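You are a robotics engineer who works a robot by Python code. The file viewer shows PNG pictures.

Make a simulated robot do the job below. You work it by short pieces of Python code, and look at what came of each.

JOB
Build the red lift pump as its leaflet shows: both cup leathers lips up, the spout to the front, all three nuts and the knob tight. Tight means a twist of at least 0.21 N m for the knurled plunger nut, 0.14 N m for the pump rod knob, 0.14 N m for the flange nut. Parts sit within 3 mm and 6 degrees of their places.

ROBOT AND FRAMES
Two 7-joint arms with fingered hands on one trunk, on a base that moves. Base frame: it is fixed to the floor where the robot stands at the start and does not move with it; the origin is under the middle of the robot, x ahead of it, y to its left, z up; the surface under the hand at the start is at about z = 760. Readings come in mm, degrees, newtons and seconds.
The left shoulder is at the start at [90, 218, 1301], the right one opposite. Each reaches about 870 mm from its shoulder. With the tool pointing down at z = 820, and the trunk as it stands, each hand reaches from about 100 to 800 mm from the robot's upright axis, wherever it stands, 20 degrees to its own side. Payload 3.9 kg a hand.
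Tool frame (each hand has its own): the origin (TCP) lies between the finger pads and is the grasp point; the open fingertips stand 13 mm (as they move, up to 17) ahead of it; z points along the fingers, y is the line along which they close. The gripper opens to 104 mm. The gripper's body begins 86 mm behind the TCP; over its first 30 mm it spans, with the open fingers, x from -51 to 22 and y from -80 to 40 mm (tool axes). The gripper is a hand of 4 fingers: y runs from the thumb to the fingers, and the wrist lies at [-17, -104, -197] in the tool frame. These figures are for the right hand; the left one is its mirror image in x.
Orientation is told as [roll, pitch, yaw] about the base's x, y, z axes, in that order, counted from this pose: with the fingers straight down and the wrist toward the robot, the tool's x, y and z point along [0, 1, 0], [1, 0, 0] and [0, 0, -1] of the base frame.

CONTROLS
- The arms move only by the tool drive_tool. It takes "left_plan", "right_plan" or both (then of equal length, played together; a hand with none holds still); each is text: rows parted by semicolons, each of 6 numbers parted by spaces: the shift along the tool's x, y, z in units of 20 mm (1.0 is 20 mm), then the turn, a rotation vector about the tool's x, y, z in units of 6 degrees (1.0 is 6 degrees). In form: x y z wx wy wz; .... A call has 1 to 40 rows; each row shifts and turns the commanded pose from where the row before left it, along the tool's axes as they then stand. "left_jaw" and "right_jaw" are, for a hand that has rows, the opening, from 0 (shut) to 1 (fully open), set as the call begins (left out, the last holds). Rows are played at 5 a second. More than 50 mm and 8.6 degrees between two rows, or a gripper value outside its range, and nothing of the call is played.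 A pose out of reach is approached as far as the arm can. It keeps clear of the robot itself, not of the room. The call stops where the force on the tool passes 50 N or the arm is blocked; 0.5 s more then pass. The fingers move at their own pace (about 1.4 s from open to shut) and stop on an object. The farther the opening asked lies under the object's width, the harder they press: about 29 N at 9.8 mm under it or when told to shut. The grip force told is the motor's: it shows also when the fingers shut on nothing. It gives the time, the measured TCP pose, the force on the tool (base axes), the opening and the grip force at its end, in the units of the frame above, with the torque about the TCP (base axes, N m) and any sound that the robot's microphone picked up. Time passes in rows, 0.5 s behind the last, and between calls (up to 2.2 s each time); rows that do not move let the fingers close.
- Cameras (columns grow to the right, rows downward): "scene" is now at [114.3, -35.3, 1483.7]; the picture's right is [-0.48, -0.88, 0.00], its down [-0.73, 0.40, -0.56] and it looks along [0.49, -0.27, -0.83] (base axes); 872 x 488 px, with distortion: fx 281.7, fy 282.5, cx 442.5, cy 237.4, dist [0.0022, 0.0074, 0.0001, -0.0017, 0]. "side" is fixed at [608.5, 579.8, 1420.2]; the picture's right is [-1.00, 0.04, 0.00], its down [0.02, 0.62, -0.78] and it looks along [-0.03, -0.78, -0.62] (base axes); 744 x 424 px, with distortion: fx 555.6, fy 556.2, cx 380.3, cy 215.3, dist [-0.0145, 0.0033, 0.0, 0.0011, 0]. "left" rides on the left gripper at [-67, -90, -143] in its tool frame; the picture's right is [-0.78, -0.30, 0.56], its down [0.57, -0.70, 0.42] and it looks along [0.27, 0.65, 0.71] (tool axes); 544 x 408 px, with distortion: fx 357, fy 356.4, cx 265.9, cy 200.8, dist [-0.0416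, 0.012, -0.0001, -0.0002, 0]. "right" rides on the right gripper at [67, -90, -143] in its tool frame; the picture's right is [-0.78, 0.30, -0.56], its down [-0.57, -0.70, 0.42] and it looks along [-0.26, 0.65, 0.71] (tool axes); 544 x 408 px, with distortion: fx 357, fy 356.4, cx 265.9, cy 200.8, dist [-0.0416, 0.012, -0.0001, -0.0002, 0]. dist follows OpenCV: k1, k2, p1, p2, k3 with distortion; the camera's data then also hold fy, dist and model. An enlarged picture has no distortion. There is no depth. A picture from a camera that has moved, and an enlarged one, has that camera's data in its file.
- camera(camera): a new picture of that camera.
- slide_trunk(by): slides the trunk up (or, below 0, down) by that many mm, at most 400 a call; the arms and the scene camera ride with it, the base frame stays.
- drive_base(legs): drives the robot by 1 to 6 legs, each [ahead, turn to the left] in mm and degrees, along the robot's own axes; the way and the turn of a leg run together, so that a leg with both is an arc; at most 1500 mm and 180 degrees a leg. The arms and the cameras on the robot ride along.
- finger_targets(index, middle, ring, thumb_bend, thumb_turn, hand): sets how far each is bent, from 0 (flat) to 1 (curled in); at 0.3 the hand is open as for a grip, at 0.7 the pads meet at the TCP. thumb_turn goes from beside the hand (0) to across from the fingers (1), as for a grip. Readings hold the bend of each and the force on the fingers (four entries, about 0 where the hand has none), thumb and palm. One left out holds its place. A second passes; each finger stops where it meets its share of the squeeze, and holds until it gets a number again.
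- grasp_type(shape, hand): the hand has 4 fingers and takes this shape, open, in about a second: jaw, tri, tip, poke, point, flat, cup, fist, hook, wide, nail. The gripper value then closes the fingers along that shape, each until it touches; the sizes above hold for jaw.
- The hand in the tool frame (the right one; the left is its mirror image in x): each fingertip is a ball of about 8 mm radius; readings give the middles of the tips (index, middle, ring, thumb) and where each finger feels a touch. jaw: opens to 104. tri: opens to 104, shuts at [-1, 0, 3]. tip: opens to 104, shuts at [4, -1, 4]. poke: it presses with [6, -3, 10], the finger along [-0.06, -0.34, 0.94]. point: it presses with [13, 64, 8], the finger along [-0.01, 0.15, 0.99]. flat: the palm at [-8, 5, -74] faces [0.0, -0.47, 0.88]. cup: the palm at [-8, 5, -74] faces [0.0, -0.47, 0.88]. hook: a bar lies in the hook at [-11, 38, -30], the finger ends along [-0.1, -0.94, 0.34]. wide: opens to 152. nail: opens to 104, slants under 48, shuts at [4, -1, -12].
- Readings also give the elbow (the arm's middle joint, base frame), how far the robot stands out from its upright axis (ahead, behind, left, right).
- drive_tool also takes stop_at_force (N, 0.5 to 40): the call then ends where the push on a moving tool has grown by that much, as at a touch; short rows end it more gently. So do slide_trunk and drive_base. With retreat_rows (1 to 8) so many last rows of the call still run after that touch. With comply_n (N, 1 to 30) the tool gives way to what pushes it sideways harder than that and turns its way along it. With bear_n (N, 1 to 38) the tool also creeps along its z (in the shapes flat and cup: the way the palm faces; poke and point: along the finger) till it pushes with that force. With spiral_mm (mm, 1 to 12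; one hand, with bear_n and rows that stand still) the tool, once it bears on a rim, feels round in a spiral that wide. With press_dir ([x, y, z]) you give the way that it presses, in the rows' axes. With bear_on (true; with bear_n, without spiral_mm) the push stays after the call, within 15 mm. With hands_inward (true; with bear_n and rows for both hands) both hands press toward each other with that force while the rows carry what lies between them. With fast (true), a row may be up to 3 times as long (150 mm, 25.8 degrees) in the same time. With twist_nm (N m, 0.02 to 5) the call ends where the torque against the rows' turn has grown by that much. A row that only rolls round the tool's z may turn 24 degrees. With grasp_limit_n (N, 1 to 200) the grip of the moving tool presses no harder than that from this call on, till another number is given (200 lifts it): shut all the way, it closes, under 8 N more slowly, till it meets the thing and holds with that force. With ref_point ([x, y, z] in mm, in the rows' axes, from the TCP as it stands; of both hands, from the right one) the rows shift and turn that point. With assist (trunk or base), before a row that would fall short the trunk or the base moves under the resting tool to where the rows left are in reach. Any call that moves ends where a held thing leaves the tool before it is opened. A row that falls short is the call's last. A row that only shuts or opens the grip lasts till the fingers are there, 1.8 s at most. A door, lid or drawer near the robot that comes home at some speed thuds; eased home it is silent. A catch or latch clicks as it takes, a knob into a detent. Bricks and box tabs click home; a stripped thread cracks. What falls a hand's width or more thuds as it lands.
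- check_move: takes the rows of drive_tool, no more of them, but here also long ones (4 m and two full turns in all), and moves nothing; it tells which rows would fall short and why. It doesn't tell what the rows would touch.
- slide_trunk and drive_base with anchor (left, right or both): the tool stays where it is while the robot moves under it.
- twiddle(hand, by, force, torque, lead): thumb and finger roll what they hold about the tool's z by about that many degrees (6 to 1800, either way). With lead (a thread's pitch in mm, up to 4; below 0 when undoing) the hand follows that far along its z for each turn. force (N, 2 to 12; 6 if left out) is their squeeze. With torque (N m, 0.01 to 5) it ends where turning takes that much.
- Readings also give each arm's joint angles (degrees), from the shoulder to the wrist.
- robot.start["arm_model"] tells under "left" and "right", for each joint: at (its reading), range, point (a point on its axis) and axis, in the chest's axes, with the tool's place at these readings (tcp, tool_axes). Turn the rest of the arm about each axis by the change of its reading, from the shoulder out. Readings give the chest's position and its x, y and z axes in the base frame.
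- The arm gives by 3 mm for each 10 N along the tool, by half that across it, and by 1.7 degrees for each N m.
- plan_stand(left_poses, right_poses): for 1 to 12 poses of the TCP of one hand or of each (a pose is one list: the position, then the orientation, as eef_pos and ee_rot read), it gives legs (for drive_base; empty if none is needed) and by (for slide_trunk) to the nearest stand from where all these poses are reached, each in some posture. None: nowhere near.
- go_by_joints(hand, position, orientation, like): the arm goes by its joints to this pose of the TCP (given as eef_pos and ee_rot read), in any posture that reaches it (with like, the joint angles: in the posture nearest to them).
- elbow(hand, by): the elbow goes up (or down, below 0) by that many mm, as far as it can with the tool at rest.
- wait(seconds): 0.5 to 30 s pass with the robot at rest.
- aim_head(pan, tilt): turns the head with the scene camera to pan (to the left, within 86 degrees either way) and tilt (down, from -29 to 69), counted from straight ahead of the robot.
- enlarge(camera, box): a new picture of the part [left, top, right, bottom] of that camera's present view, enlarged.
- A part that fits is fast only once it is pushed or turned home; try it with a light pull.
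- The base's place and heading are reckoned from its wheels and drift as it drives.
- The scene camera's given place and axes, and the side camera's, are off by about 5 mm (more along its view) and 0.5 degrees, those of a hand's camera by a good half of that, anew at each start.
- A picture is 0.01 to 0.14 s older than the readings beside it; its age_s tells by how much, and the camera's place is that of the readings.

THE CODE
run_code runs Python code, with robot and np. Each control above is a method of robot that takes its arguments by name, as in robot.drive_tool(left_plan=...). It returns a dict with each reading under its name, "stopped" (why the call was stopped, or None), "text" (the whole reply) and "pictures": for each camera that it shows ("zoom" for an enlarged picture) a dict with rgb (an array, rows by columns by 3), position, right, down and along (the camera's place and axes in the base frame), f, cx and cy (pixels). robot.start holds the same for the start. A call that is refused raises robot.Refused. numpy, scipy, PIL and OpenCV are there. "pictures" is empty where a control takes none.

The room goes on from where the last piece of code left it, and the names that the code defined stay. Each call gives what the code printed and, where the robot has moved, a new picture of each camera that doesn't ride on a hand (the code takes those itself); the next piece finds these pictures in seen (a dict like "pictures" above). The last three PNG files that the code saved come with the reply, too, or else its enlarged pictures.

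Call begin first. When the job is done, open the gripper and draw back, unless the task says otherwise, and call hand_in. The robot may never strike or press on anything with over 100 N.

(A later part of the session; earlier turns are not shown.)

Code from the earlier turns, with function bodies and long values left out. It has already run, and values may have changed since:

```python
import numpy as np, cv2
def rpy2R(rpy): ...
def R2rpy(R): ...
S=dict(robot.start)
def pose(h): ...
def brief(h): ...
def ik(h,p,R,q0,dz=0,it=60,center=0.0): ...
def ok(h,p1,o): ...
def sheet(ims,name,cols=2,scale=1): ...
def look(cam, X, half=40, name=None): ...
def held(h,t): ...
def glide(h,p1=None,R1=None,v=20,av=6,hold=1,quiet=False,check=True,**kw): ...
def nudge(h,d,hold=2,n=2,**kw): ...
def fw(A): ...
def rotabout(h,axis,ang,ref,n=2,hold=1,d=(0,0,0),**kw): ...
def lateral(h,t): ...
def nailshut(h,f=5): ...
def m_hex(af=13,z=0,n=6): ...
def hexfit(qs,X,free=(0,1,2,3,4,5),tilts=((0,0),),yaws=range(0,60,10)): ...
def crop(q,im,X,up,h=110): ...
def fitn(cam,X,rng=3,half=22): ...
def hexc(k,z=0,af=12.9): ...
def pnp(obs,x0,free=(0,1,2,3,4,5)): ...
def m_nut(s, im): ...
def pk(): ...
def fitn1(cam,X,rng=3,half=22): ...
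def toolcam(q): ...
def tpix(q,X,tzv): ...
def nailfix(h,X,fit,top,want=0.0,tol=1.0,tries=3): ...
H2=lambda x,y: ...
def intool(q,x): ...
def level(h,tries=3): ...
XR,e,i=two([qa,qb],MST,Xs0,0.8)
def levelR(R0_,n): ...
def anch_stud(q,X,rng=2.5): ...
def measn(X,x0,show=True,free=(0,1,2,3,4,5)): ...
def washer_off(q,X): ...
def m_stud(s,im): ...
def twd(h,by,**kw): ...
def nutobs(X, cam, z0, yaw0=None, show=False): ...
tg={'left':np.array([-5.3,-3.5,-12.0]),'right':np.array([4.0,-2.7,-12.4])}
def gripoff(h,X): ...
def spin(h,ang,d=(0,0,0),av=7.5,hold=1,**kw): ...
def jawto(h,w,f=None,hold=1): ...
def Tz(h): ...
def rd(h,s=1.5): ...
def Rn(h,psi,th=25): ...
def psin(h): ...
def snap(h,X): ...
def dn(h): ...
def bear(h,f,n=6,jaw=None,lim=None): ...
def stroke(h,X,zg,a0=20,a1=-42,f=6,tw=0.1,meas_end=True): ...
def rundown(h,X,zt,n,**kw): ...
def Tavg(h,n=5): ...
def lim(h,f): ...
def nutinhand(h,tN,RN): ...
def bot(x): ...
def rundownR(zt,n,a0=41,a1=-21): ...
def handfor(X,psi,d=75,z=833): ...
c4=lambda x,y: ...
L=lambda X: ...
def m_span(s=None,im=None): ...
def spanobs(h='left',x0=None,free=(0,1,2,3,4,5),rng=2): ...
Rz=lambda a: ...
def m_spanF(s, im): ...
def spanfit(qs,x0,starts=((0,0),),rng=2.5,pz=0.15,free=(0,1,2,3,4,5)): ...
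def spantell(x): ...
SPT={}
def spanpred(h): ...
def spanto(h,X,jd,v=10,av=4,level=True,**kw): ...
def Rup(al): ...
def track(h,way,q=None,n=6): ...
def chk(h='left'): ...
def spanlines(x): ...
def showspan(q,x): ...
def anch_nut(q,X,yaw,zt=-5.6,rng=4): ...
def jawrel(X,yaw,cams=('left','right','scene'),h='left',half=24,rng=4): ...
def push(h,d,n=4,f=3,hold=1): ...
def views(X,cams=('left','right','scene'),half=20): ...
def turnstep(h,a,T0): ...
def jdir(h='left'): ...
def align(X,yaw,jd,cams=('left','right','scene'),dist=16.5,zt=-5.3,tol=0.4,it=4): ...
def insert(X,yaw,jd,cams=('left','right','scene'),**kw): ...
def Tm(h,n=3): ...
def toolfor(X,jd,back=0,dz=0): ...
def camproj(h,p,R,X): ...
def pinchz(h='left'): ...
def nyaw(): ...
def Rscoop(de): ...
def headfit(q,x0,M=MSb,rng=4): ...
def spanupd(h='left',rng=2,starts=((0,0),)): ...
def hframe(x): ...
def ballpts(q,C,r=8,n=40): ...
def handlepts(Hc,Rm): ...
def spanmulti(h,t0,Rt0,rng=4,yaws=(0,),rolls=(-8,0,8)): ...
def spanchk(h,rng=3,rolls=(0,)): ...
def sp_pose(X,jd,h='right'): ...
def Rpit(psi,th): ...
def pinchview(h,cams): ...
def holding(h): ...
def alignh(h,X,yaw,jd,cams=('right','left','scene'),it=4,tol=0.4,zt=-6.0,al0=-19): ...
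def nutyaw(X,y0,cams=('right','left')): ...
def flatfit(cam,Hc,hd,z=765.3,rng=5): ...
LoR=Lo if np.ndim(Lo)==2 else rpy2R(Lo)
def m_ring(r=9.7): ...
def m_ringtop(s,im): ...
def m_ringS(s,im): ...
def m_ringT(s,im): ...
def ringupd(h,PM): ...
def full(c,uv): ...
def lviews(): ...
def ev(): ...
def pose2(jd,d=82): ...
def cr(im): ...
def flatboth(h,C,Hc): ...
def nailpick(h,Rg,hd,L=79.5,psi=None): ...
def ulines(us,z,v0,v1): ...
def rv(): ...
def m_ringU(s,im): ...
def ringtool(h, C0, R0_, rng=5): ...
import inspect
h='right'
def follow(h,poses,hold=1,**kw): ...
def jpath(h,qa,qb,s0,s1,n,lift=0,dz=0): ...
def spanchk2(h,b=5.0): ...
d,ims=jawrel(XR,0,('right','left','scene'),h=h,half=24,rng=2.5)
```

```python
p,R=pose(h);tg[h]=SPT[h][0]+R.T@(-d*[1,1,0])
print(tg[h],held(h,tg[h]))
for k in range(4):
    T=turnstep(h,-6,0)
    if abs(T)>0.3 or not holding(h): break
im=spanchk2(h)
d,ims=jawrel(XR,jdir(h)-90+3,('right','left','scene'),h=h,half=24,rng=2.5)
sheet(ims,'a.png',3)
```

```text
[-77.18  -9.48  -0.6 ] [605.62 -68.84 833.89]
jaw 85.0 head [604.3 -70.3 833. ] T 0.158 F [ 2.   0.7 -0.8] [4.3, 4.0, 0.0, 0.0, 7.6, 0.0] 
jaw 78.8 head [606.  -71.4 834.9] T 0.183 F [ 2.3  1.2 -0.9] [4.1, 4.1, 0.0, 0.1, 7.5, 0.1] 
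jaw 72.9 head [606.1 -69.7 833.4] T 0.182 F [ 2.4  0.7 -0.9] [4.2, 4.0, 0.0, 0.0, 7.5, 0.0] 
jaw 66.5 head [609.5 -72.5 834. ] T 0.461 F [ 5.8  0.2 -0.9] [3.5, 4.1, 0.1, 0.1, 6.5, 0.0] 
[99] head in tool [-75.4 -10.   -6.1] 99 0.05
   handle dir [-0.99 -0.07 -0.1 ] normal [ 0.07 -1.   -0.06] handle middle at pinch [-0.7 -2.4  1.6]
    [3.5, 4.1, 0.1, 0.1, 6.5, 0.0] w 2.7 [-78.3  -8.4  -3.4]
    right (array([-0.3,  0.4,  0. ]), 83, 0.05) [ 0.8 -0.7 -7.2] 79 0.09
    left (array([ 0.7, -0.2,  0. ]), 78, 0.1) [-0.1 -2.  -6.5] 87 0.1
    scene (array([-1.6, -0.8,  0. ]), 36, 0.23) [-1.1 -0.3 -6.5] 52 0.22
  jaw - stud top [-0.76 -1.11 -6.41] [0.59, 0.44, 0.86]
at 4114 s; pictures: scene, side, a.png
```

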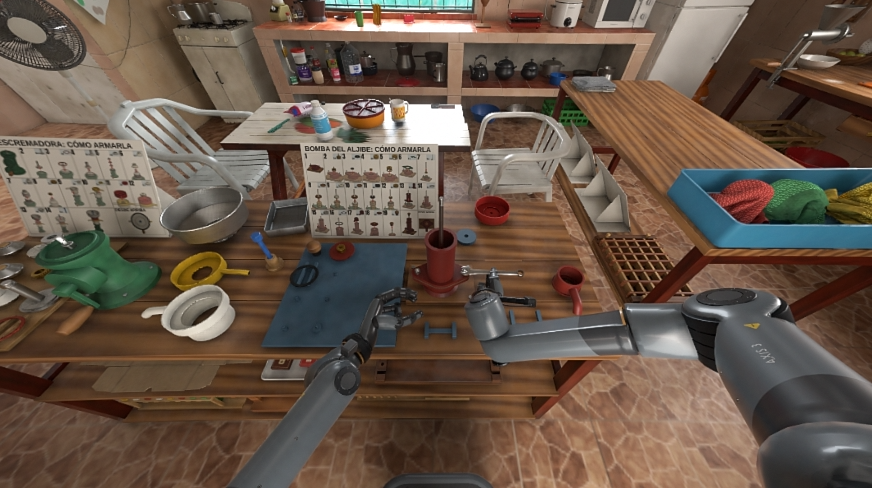

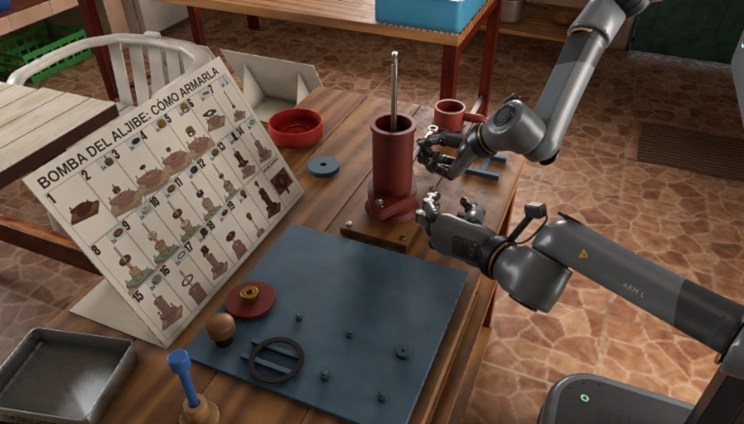

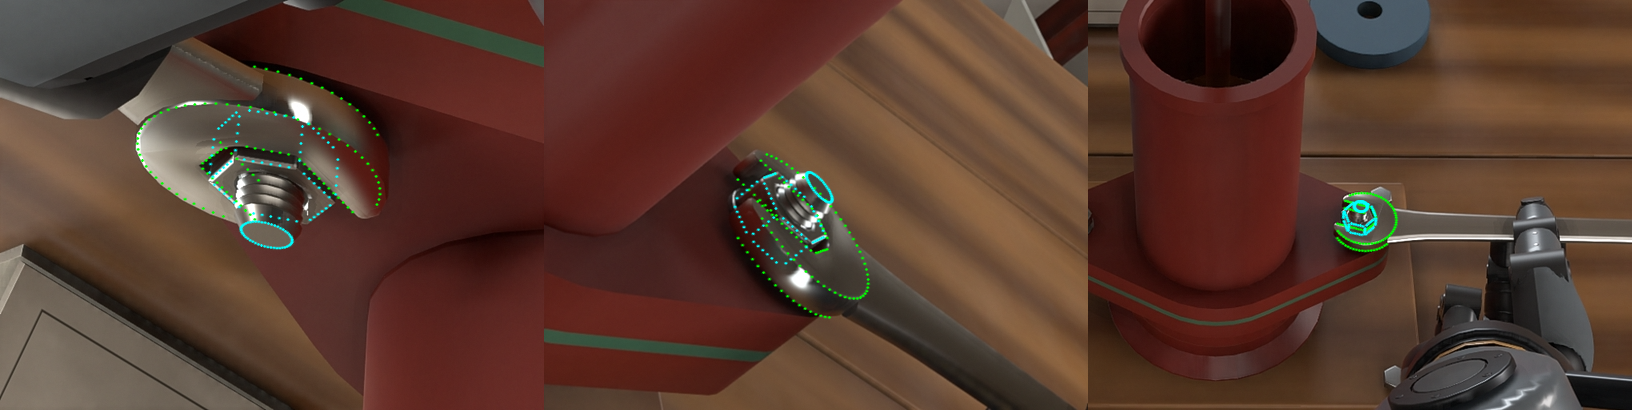

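```python
print(Tm(h,2))
T=turnstep(h,2.5,0);T=turnstep(h,2.5,0)
spanchk2(h);print('jd',jdir(h))
ims=nutyaw(XR,-15,cams=('right','left'))
d,ims2=jawrel(XR,-15,('right','left','scene'),h=h,half=24,rng=2.5)
sheet(ims+ims2[:1],'a.png',3)
```

```text
(np.float64(0.4443368188569351), array([ 5.58,  0.4 , -0.95]))
jaw 74.4 head [606.3 -68.6 833.7] T 0.108 F [ 1.6 -0.4 -1. ] [3.9, 4.3, 0.1, 0.0, 7.1, 0.0] 
jaw 77.1 head [603.1 -68.5 832.5] T 0.004 F [ 0.3  0.  -1. ] [4.3, 4.1, 0.0, 0.0, 7.5, 0.0] 
[98] head in tool [-74.9 -11.1  -3.3] 98 0.07
   handle dir [-0.99 -0.08 -0.05] normal [ 0.08 -0.99 -0.07] handle middle at pinch [-0.6 -2.5  1. ]
    [4.3, 4.1, 0.0, 0.0, 7.5, 0.0] w 3.5 [-77.   -9.9  -1.2]
jd 74.47087857437253
right [(np.float64(-21.0), 86), (np.float64(-19.5), 91), (np.float64(-18.0), 82), (np.float64(-16.5), 77), (np.float64(-15.0), 79), (np.float64(-13.5), 80), (np.float64(-12.0), 79), (np.float64(-10.5), 84), (np.float64(-9.0), 84)]
left [(np.float64(-21.0), 84), (np.float64(-19.5), 83), (np.float64(-18.0), 74), (np.float64(-16.5), 72), (np.float64(-15.0), 66), (np.float64(-13.5), 66), (np.float64(-12.0), 76), (np.float64(-10.5), 79), (np.float64(-9.0), 76)]
    right (array([-0.3,  0.2,  0. ]), 84, 0.05) [-0.3 -1.8 -5.8] 80 0.07
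    left (array([ 2.3, -0.9,  0. ]), 62, 0.12) [-1.2 -1.8 -5.5] 72 0.12
    scene (array([-2.4, -0.6,  0. ]), 38, 0.23) [-0.5 -0.9 -5.5] 46 0.23
  jaw - stud top [-0.6  -1.59 -5.68] [0.34, 0.56, 0.73]
at 4119 s; pictures: scene, side, a.png
```

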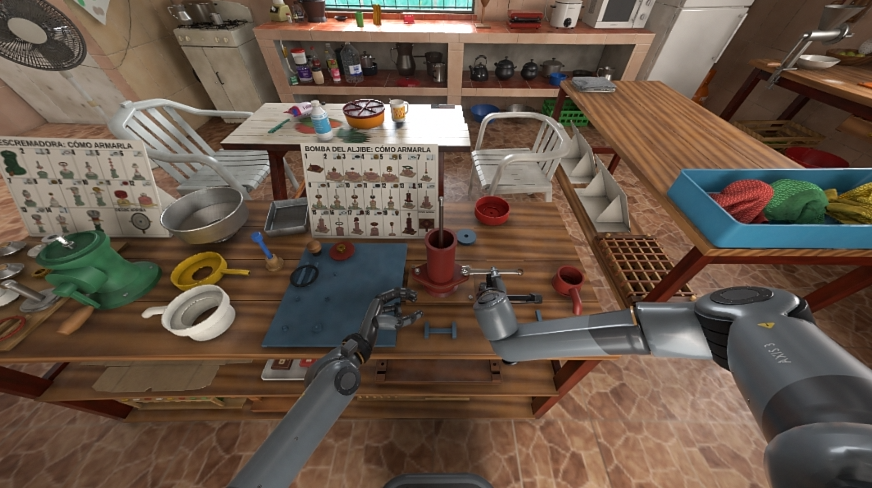

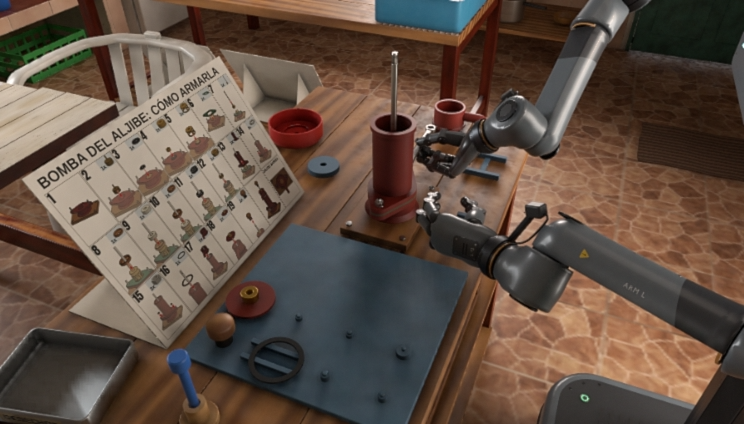

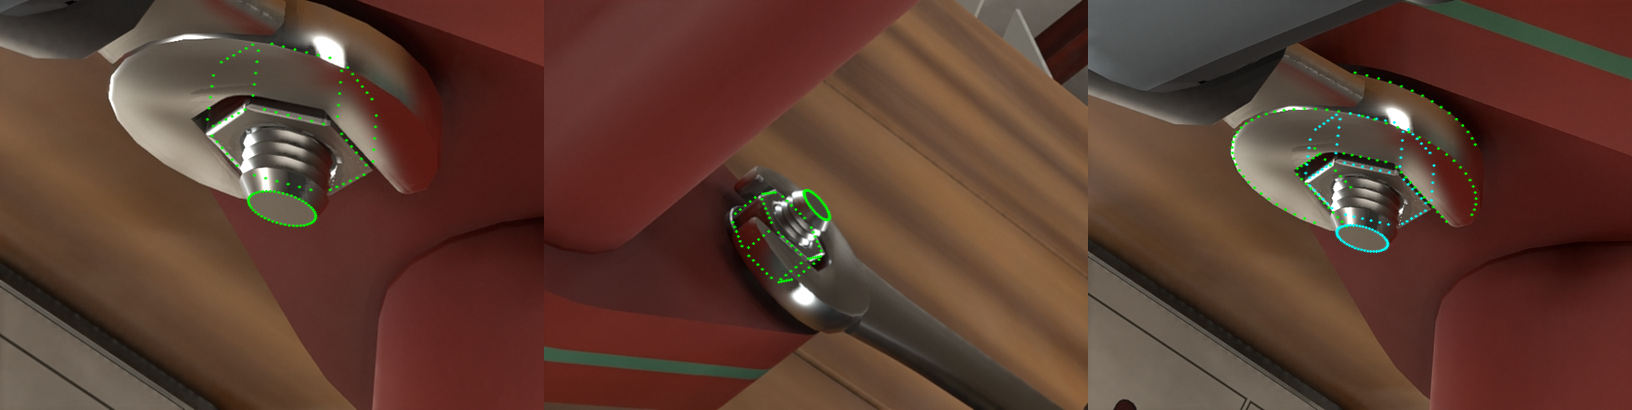

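```python
nudge(h,0.5*fw(74)+[0,0,-0.5],hold=2,n=2)
for k in range(5):
    T=turnstep(h,-1.8,0)
    if abs(T)>0.3 or not holding(h): break
spanchk2(h);print('jd',jdir(h))
ims=nutyaw(XR,-21,cams=('right','left'))
d,ims2=jawrel(XR,-21,('right','left','scene'),h=h,half=24,rng=2.5)
sheet(ims+ims2[:1],'a.png',3)
```

```text
jaw 72.4 head [606.5 -70.2 835.9] T 0.058 F [ 0.8 -0.9 -0.8] [3.7, 4.9, 0.0, 0.1, 7.4, 0.0] 
jaw 70.8 head [606.9 -69.5 836.5] T 0.236 F [ 3.1 -1.3 -0.8] [3.4, 4.9, 0.0, 0.1, 7.0, 0.1] 
jaw 69.2 head [608.9 -68.3 834.6] T 0.388 F [ 5.  -0.8 -1.2] [3.1, 4.4, 0.1, 0.0, 6.5, 0.1] 
[95] head in tool [-75.  -10.8  -5.8] 95 0.06
   handle dir [-0.99 -0.07 -0.11] normal [ 0.07 -0.99 -0.06] handle middle at pinch [-0.8 -3.1  2.5]
    [3.1, 4.4, 0.1, 0.0, 6.5, 0.1] w 3.4 [-78.1  -9.1  -2.8]
jd 72.33146809349252
right [(np.float64(-27.0), 85), (np.float64(-25.5), 80), (np.float64(-24.0), 80), (np.float64(-22.5), 85), (np.float64(-21.0), 81), (np.float64(-19.5), 83), (np.float64(-18.0), 76), (np.float64(-16.5), 74), (np.float64(-15.0), 75)]
left [(np.float64(-27.0), 66), (np.float64(-25.5), 79), (np.float64(-24.0), 80), (np.float64(-22.5), 86), (np.float64(-21.0), 86), (np.float64(-19.5), 86), (np.float64(-18.0), 84), (np.float64(-16.5), 80), (np.float64(-15.0), 81)]
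    right (array([0.3, 2.4, 0. ]), 80, 0.05) [-0.1 -0.9 -5.7] 74 0.09
    left (array([0.4, 0.6, 0. ]), 86, 0.08) [ 0.1 -1.4 -5.6] 76 0.09
    scene (array([-2.5, -0.8,  0. ]), 40, 0.23) [ 0.2  0.1 -5.6] 43 0.22
  jaw - stud top [-0.11 -0.58 -5.54] [0.35, 0.48, 0.68]
at 4125 s; pictures: scene, side, a.png
```

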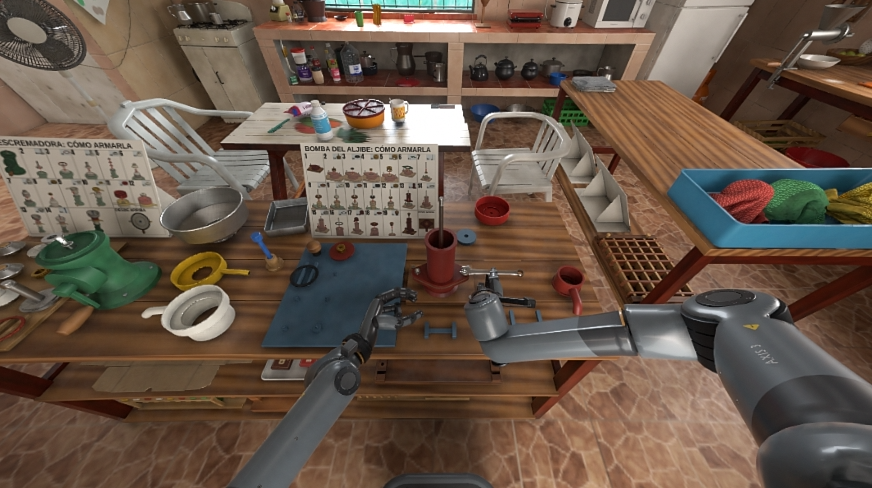

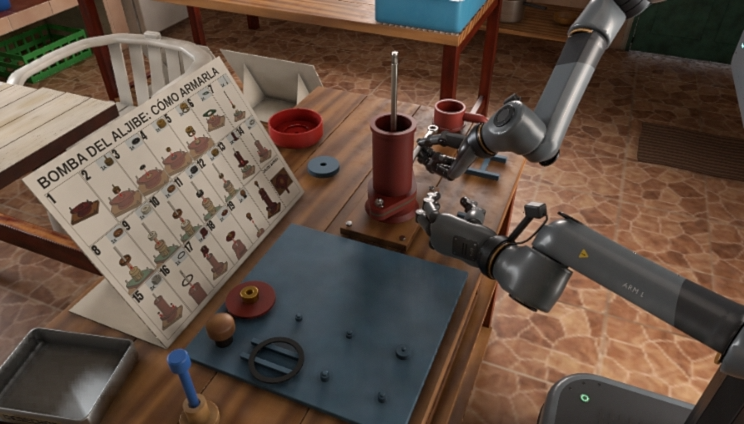

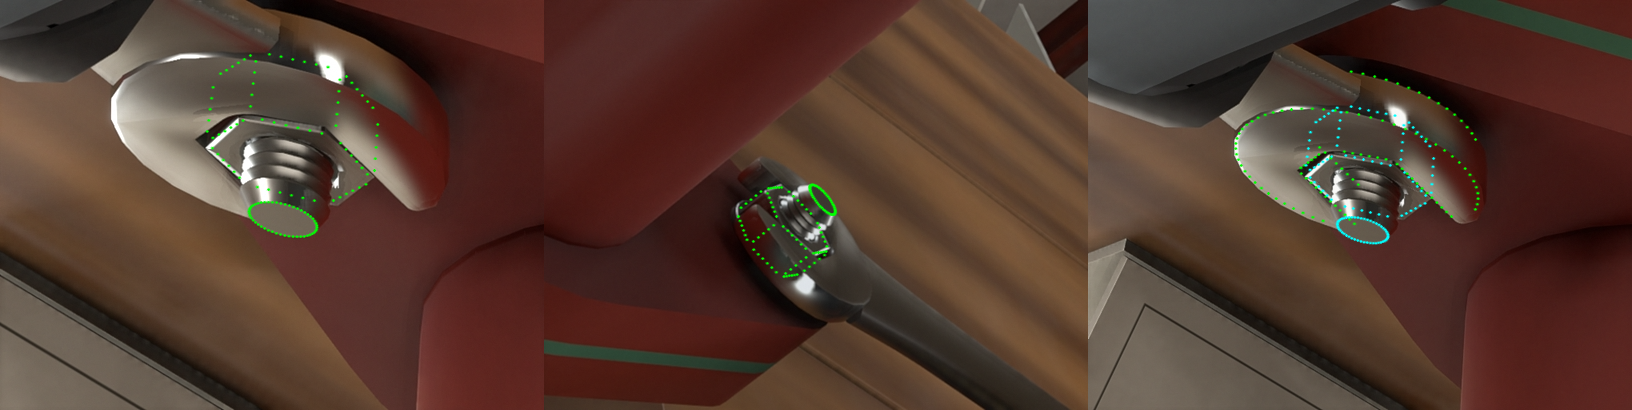

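```python
T=turnstep(h,2.2,0);T=turnstep(h,2.0,0)
if T>0.06: T=turnstep(h,1.2,0)
spanchk2(h);jd=jdir(h);print(jd)
r=push(h,-10*fw(jd)+[0,0,0.3],n=10,f=2.5)
im=spanchk2(h)
d,ims2=jawrel(XR,-21,('right','left','scene'),h=h,half=24,rng=2.5)
sheet(ims2,'a.png',3)
```

```text
jaw 74.0 head [605.4 -67.8 833.9] T 0.103 F [ 2.  -0.5 -0.8] [3.1, 4.8, 0.1, 0.0, 6.9, 0.0] 
jaw 75.9 head [603.6 -68.3 833.4] T -0.017 F [ 0.4 -0.7 -0.9] [3.7, 4.5, 0.0, 0.0, 7.1, 0.0] 
[90] head in tool [-74.2 -12.1  -4. ] 90 0.06
   handle dir [-0.99 -0.08 -0.07] normal [ 0.09 -0.99 -0.06] handle middle at pinch [-0.7 -3.3  1.1]
    [3.7, 4.5, 0.0, 0.0, 7.1, 0.0] w 2.7 [-77.2 -10.5  -1.1]
73.49571609971727
right p [ 596.5 -157.5  831.4] rpy [  54.4   84.4 -130.7] F [ 0.4 -0.2 -0.2] T [-0.01 -0.03  0.  ] w 3.8 gf 9.5 ff [4.2, 4.0, 0.0, 0.0, 7.6, 0.1] stop: None
[94] head in tool [-75.6 -10.7  -2.8] 94 0.05
   handle dir [-1.   -0.07 -0.05] normal [ 0.07 -0.99 -0.08] handle middle at pinch [-0.4 -3.   1.1]
    [4.2, 4.0, 0.0, 0.0, 7.6, 0.1] w 3.8 [-77.1  -9.8  -1.3]
    right (array([-1.4, -1.1,  0. ]), 88, 0.06) [ -2.5 -10.8  -6.2] 92 0.07
    left (array([ 2.3, -1.1,  0. ]), 98, 0.08) [-6.2 -9.1 -4.4] 89 0.08
    scene (array([-2.5,  0.6,  0. ]), 58, 0.18) [ -4.2 -10.9  -4.4] 52 0.2
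  jaw - stud top [ -3.29 -11.33  -5.7 ] [0.12, 0.22, 0.27]
at 4131 s; pictures: scene, side, a.png
```

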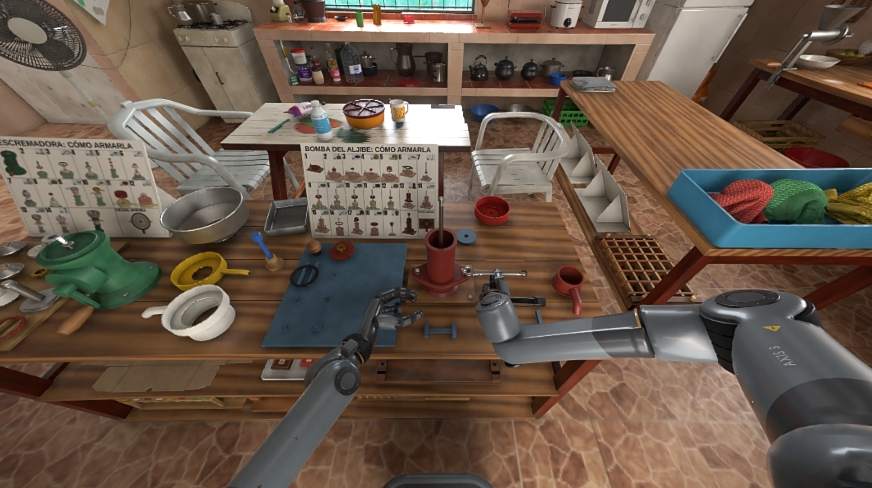

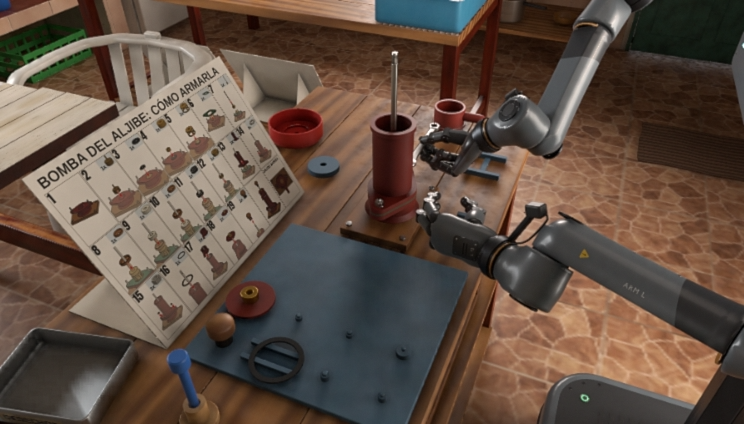

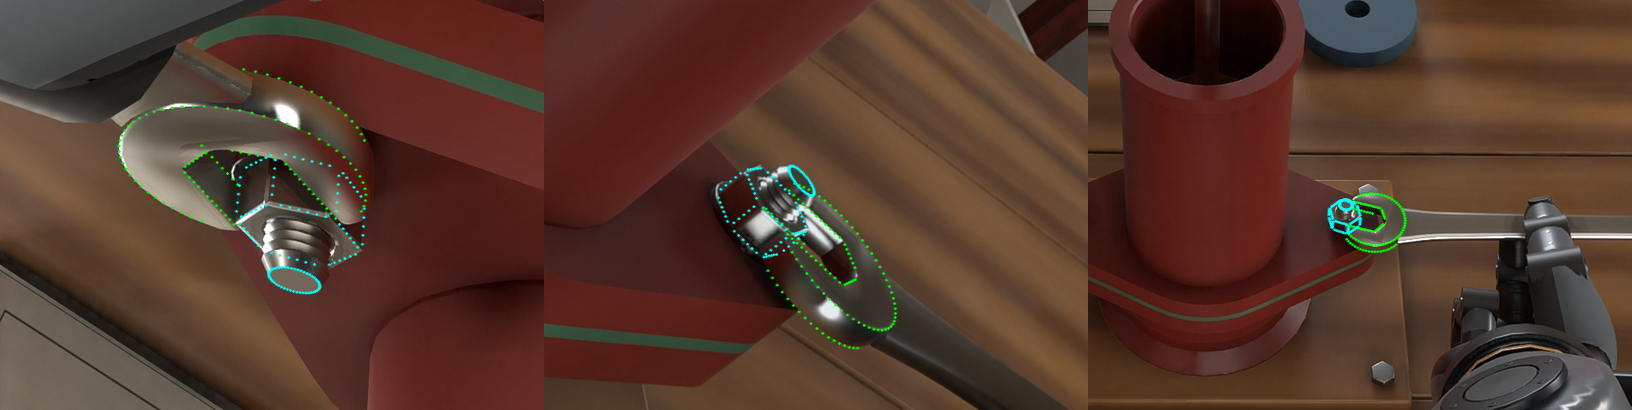

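```python
r=push(h,-14*fw(jd)+[0,0,0.5],n=8,f=2.5)
assert holding(h)
spanto(h,XR+[-3,-55,15],88,v=5,av=2,hold=1);brief(h)
im=spanchk2(h)
ims=nutyaw(XR,-19,cams=('left',))
glide('left',(500,190,915),LoR,v=15)
qa=np.array(S['right_joint angles'],float);print(qa)
qb=ik(h,np.array([500,-200,850.]),rpy2R([0,0,0]),[7,56,-43,120,11,-61,62],0)[0]
ps=jpath(h,qa,qb,0,1,20,lift=25)
print([ (p_+R_@np.array([73,1,-1.])).round(0).tolist() for p_,R_ in ps[::2]])
print([ (p_+R_@SPT[h][0]).round(0).tolist() for p_,R_ in ps[::2]])
sheet([im]+ims,'a.png',2)
```

```text
right p [ 594.  -170.8  829.5] rpy [  54.5   84.4 -130.5] F [-0.5  0.1 -0.6] T [-0.02 -0.04  0.  ] w 3.3 gf 10.2 ff [4.2, 4.0, 0.0, 0.0, 7.4, 0.1] stop: None
  at [ 601.9 -121.9  855.4] F [ 0.2  0.3 -0.6] [53.8, 62.5, -101.1, 102.0, -10.1, -40.8, -72.9] 
right p [ 616.5 -198.1  851. ] rpy [  39.9   83.7 -129.8] F [ 0.2  0.3 -0.6] T [-0.03 -0.01  0.  ] w 4.0 gf 9.3 ff [4.1, 4.1, 0.1, 0.0, 7.4, 0.0] stop: None
[100] head in tool [-74.5 -10.6  -6.3] 100 0.06
   handle dir [-0.99 -0.07 -0.08] normal [ 0.08 -0.99 -0.09] handle middle at pinch [-0.6 -2.8 -0.3]
    [4.1, 4.1, 0.1, 0.0, 7.4, 0.0] w 4.0 [-78.   -8.7  -2.9]
left [(np.float64(-25.0), 94), (np.float64(-23.5), 94), (np.float64(-22.0), 92), (np.float64(-20.5), 98), (np.float64(-19.0), 92), (np.float64(-17.5), 90), (np.float64(-16.0), 86), (np.float64(-14.5), 92), (np.float64(-13.0), 92)]
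left p [502.3 189.3 915.4] rpy [-79.9   0.   12. ] F [0.8 0.1 0.7] T [0.05 0.02 0.01] w 30.7 gf 0.0 ff [0.0, 0.0, 0.1, 0.0, 0.1, 0.0] stop: None
[  53.8   62.4 -101.1  102.   -10.1  -40.9  -72.9]
[[627.0, -270.0, 854.0], [614.0, -270.0, 848.0], [588.0, -265.0, 835.0], [553.0, -248.0, 821.0], [517.0, -219.0, 811.0], [491.0, -181.0, 809.0], [480.0, -148.0, 817.0], [484.0, -129.0, 831.0], [493.0, -125.0, 843.0], [500.0, -127.0, 850.0]]
[[601.0, -121.0, 856.0], [606.0, -120.0, 870.0], [613.0, -126.0, 892.0], [617.0, -146.0, 912.0], [612.0, -178.0, 921.0], [594.0, -215.0, 915.0], [565.0, -245.0, 897.0], [533.0, -265.0, 877.0], [508.0, -274.0, 862.0], [493.0, -278.0, 854.0]]
at 4140 s; pictures: scene, side, a.png
```

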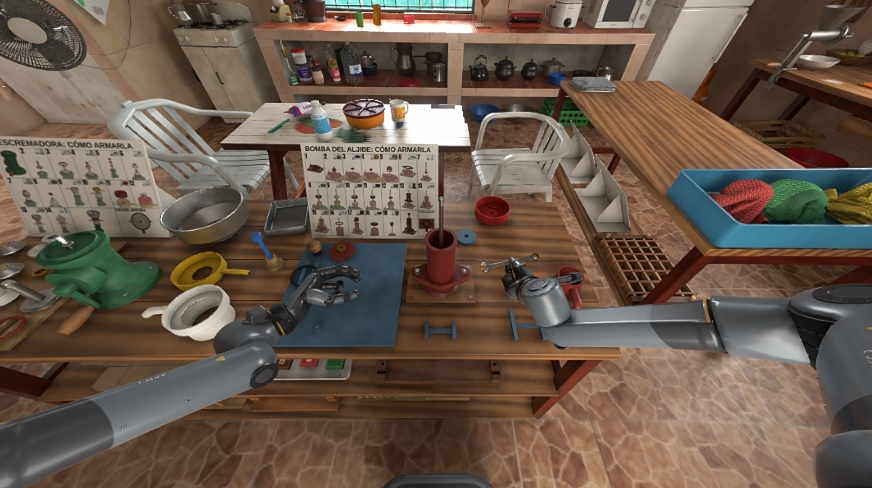

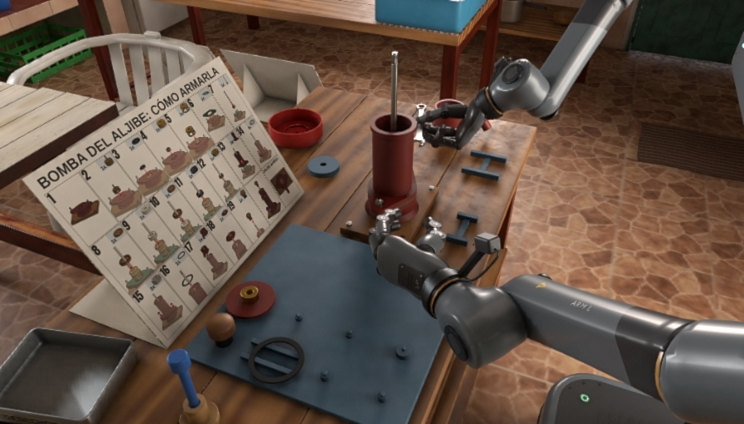

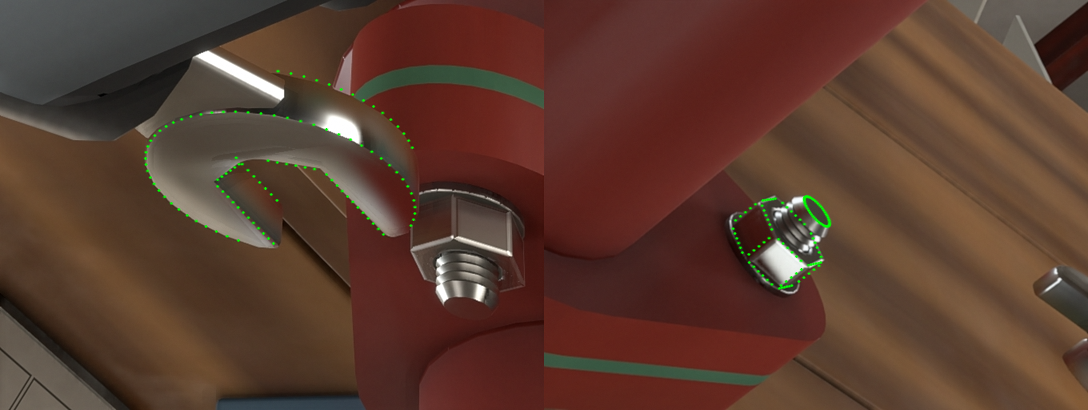

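```python
follow(h,jpath(h,qa,qb,0,0.5,30,lift=25));assert holding(h)
qa2=np.array(S['right_joint angles'],float)
follow(h,jpath(h,qa2,qb,0,1,30,lift=10));assert holding(h)
im=spanchk2(h)
q1=look('scene',np.array([465,-4,770.]),55);q2=look('side',np.array([465,-4,770.]),55)
sheet([im,q1['rgb'],q2['rgb']],'a.png',2)
```

```text
right p [ 554.6 -197.2  861.4] rpy [-51.4  25.5  67.9] F [-0.8 -0.1 -0.3] T [0.01 0.06 0.02] w 2.8 gf 9.6 ff [4.3, 3.3, 0.0, 0.0, 7.3, 0.0] stop: None
[33.0, 61.5, -71.7, 116.0, 3.2, -54.4, -6.4] [1.0, -1.6, 1241.1]
right p [ 501.4 -201.3  847.7] rpy [0. 0. 0.] F [ 0.2 -0.4 -1.6] T [ 0.04 -0.   -0.01] w 2.8 gf 10.2 ff [4.3, 3.2, 0.0, 0.1, 7.3, 0.1] stop: None
[6.6, 51.9, -40.6, 121.2, 11.1, -65.3, 58.5] [0.6, -1.7, 1240.9]
[96] head in tool [-75.5 -10.4  -2.9] 96 0.06
   handle dir [-0.99 -0.07 -0.07] normal [ 0.08 -0.99 -0.1 ] handle middle at pinch [-0.6 -2.5  2.4]
    [4.3, 3.2, 0.0, 0.1, 7.3, 0.1] w 2.8 [-77.   -9.6  -1.4]
at 4153 s; pictures: scene, side, a.png
```

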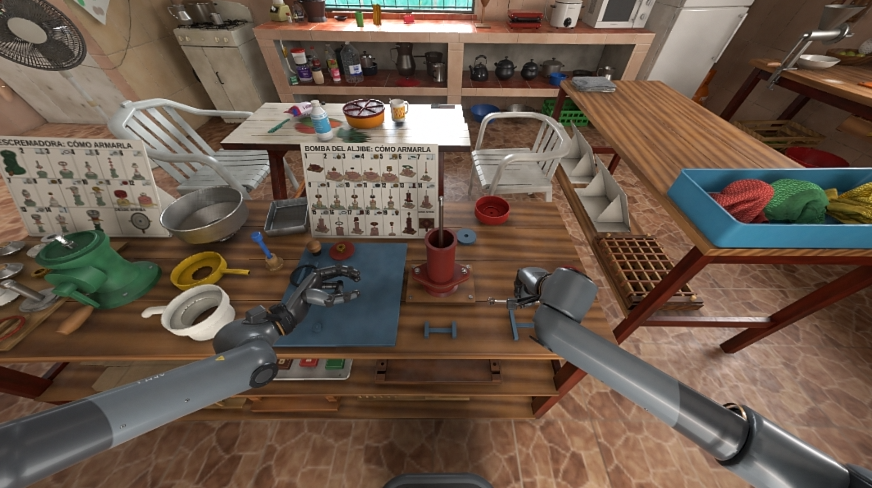

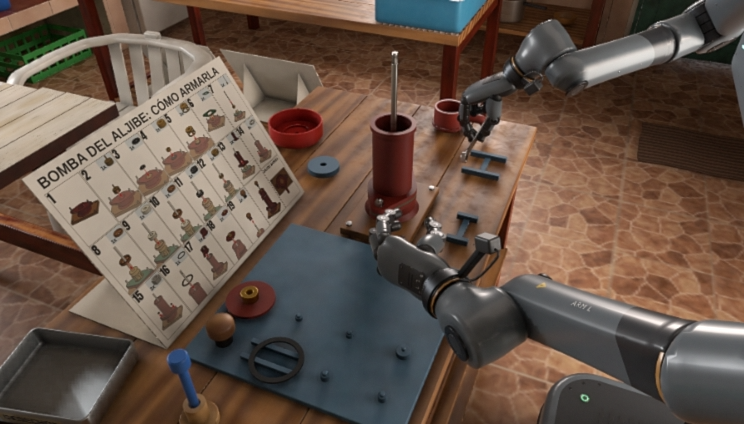

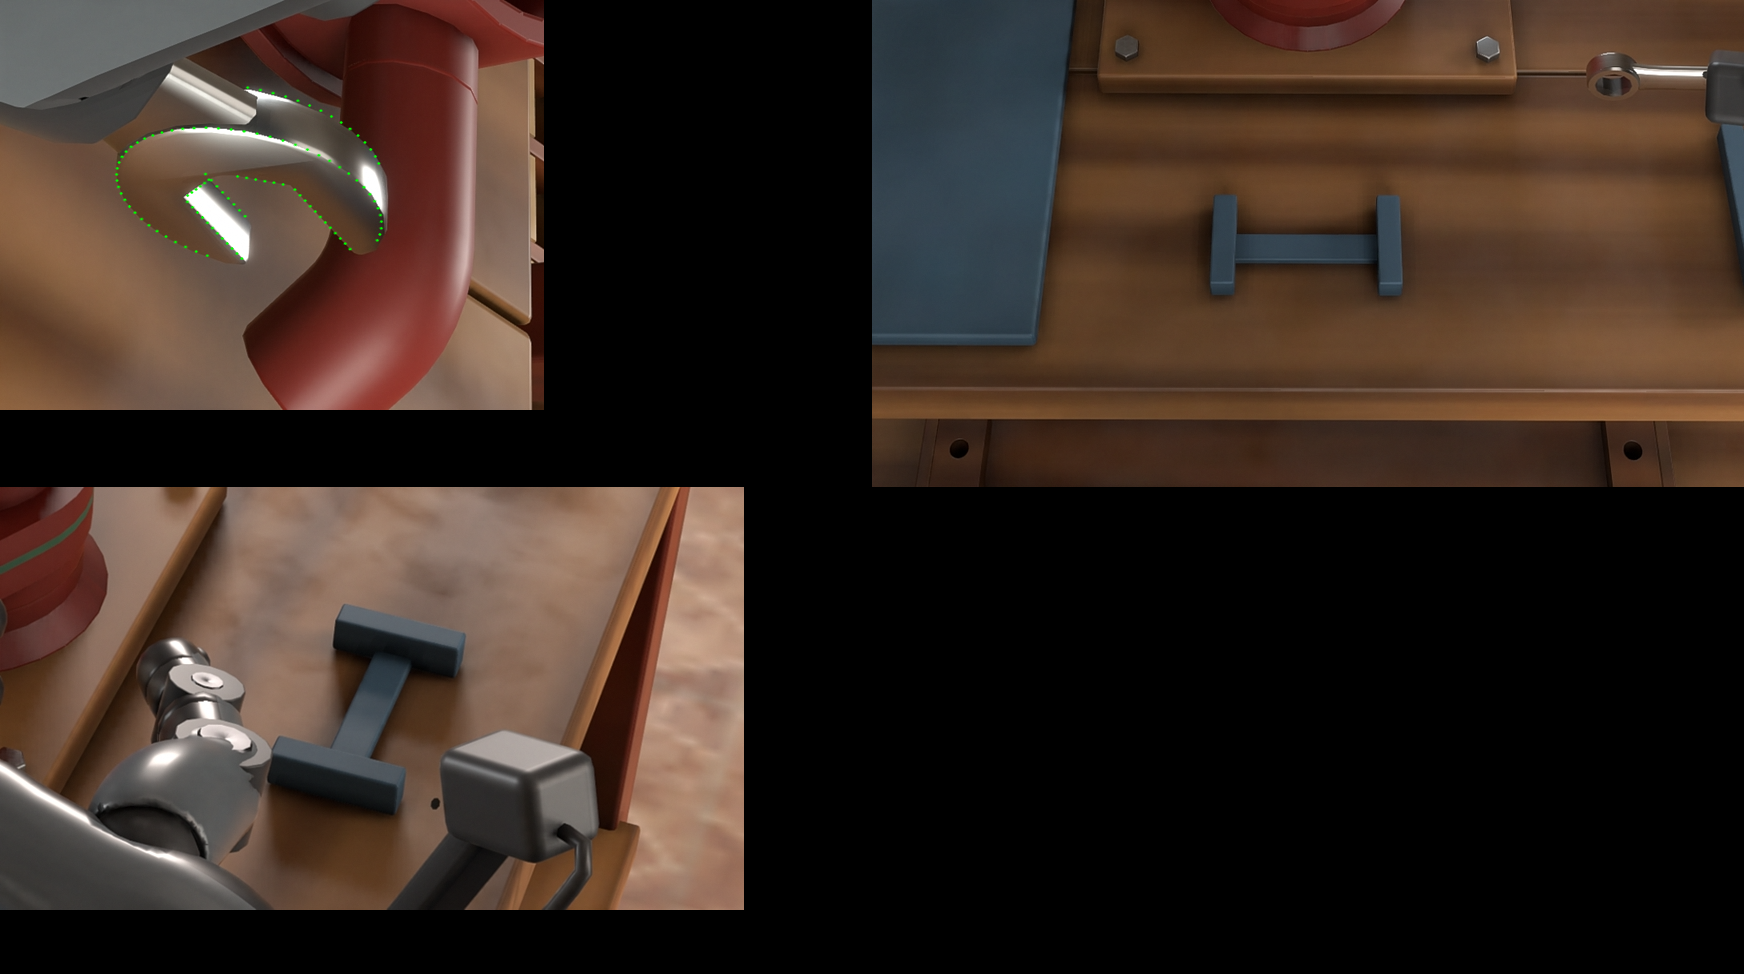

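```python
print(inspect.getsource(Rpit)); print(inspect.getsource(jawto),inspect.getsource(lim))
glide('left',(500,340,940),LoR,v=20)
Rh=SPT[h][1]@Rz(15);print(Rh.round(2))
# wanted handle frame: x=-v, blank-face normal tipped down toward -u
th=np.radians(30);nz=np.array([-np.cos(th),0,-np.sin(th)]);xx=np.array([0,-1.,0]);Rw=np.c_[xx,np.cross(nz,xx),nz]
Rh=np.c_[[-1,-0.066,-0.04],[0,0,0],[0.07,-1,-0.08]];Rh[:,1]=np.cross(Rh[:,2],Rh[:,0]);u_,s_,vt_=np.linalg.svd(Rh);Rh=u_@vt_
Rp=Rw@Rh.T;print(Rp.round(2),R2rpy(Rp).round(1))
hm=np.array([0,0.3,1.5])
pS=np.array([469,-1,780.])-Rp@hm
track(h,[(pS+[0,-100,50],Rp),(pS+[0,0,25],Rp),(pS,Rp)])
print(ok(h,pS+[0,0,25],Rp))
```

```text
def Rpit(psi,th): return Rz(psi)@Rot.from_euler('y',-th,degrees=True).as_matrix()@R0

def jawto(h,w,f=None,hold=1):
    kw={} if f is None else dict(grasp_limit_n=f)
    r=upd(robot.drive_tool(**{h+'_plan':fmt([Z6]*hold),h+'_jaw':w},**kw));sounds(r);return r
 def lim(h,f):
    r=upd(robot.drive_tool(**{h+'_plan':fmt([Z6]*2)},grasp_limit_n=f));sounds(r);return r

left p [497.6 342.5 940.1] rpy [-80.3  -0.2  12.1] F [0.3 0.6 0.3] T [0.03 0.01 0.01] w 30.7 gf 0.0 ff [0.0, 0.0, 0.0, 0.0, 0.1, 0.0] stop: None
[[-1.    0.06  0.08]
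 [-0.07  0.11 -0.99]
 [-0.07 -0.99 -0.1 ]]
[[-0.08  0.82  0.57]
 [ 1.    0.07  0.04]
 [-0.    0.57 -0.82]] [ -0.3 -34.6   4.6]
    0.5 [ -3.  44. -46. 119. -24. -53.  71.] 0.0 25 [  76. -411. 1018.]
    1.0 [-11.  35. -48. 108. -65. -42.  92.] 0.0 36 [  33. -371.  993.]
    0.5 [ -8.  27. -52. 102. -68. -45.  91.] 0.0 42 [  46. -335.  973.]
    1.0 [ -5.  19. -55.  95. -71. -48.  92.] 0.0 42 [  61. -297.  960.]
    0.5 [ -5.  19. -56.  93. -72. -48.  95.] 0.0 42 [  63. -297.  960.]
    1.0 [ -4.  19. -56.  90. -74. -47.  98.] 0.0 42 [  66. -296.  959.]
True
at 4156 s; pictures: scene, side
```

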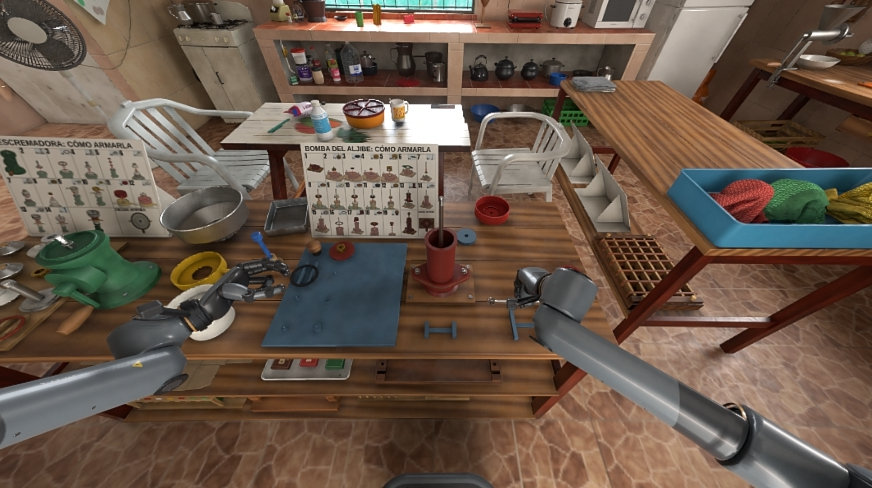

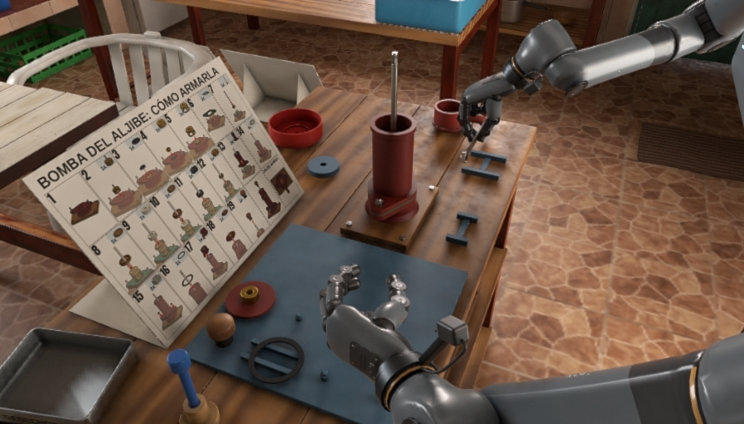

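```python
th=np.radians(27);nz=np.array([-np.cos(th),0,-np.sin(th)]);Rw=np.c_[xx,np.cross(nz,xx),nz];Rp=Rw@Rh.T;pS=np.array([469,-1,780.])-Rp@hm
glide(h,pS+[5,-130,35],Rp,v=5,av=1.5,hold=0);assert holding(h)
glide(h,pS+[0,0,16],Rp,v=6,av=1.5,hold=2);assert holding(h)
im=spanchk2(h)
q1=look('scene',np.array([465,-4,780.]),55);q2=look('side',np.array([465,-4,780.]),60)
sheet([robot.camera(camera='right')['pictures']['right']['rgb'],q1['rgb'],q2['rgb']],'a.png',2)
```

```text
right p [ 472.4 -130.2  815.4] rpy [  0.3 -31.3   4.4] F [-0.8  0.1 -0.7] T [0.03 0.   0.02] w 3.3 gf 10.0 ff [4.1, 3.2, 0.0, 0.1, 7.5, 0.0] stop: None
right p [469.8  -2.2 800.3] rpy [  0.1 -31.7   3.9] F [-0.4  0.2 -0.6] T [-0.01 -0.01  0.02] w 2.9 gf 10.0 ff [4.5, 3.4, 0.0, 0.0, 8.3, 0.0] stop: None
[85] head in tool [-76.4 -11.5  -2.2] 85 0.06
   handle dir [-0.99 -0.08 -0.08] normal [ 0.09 -0.99 -0.09] handle middle at pinch [-0.7 -2.6  4.1]
    [4.5, 3.4, 0.0, 0.0, 8.3, 0.0] w 2.9 [-77.5 -10.9  -1.1]
at 4169 s; pictures: scene, side, a.png
```

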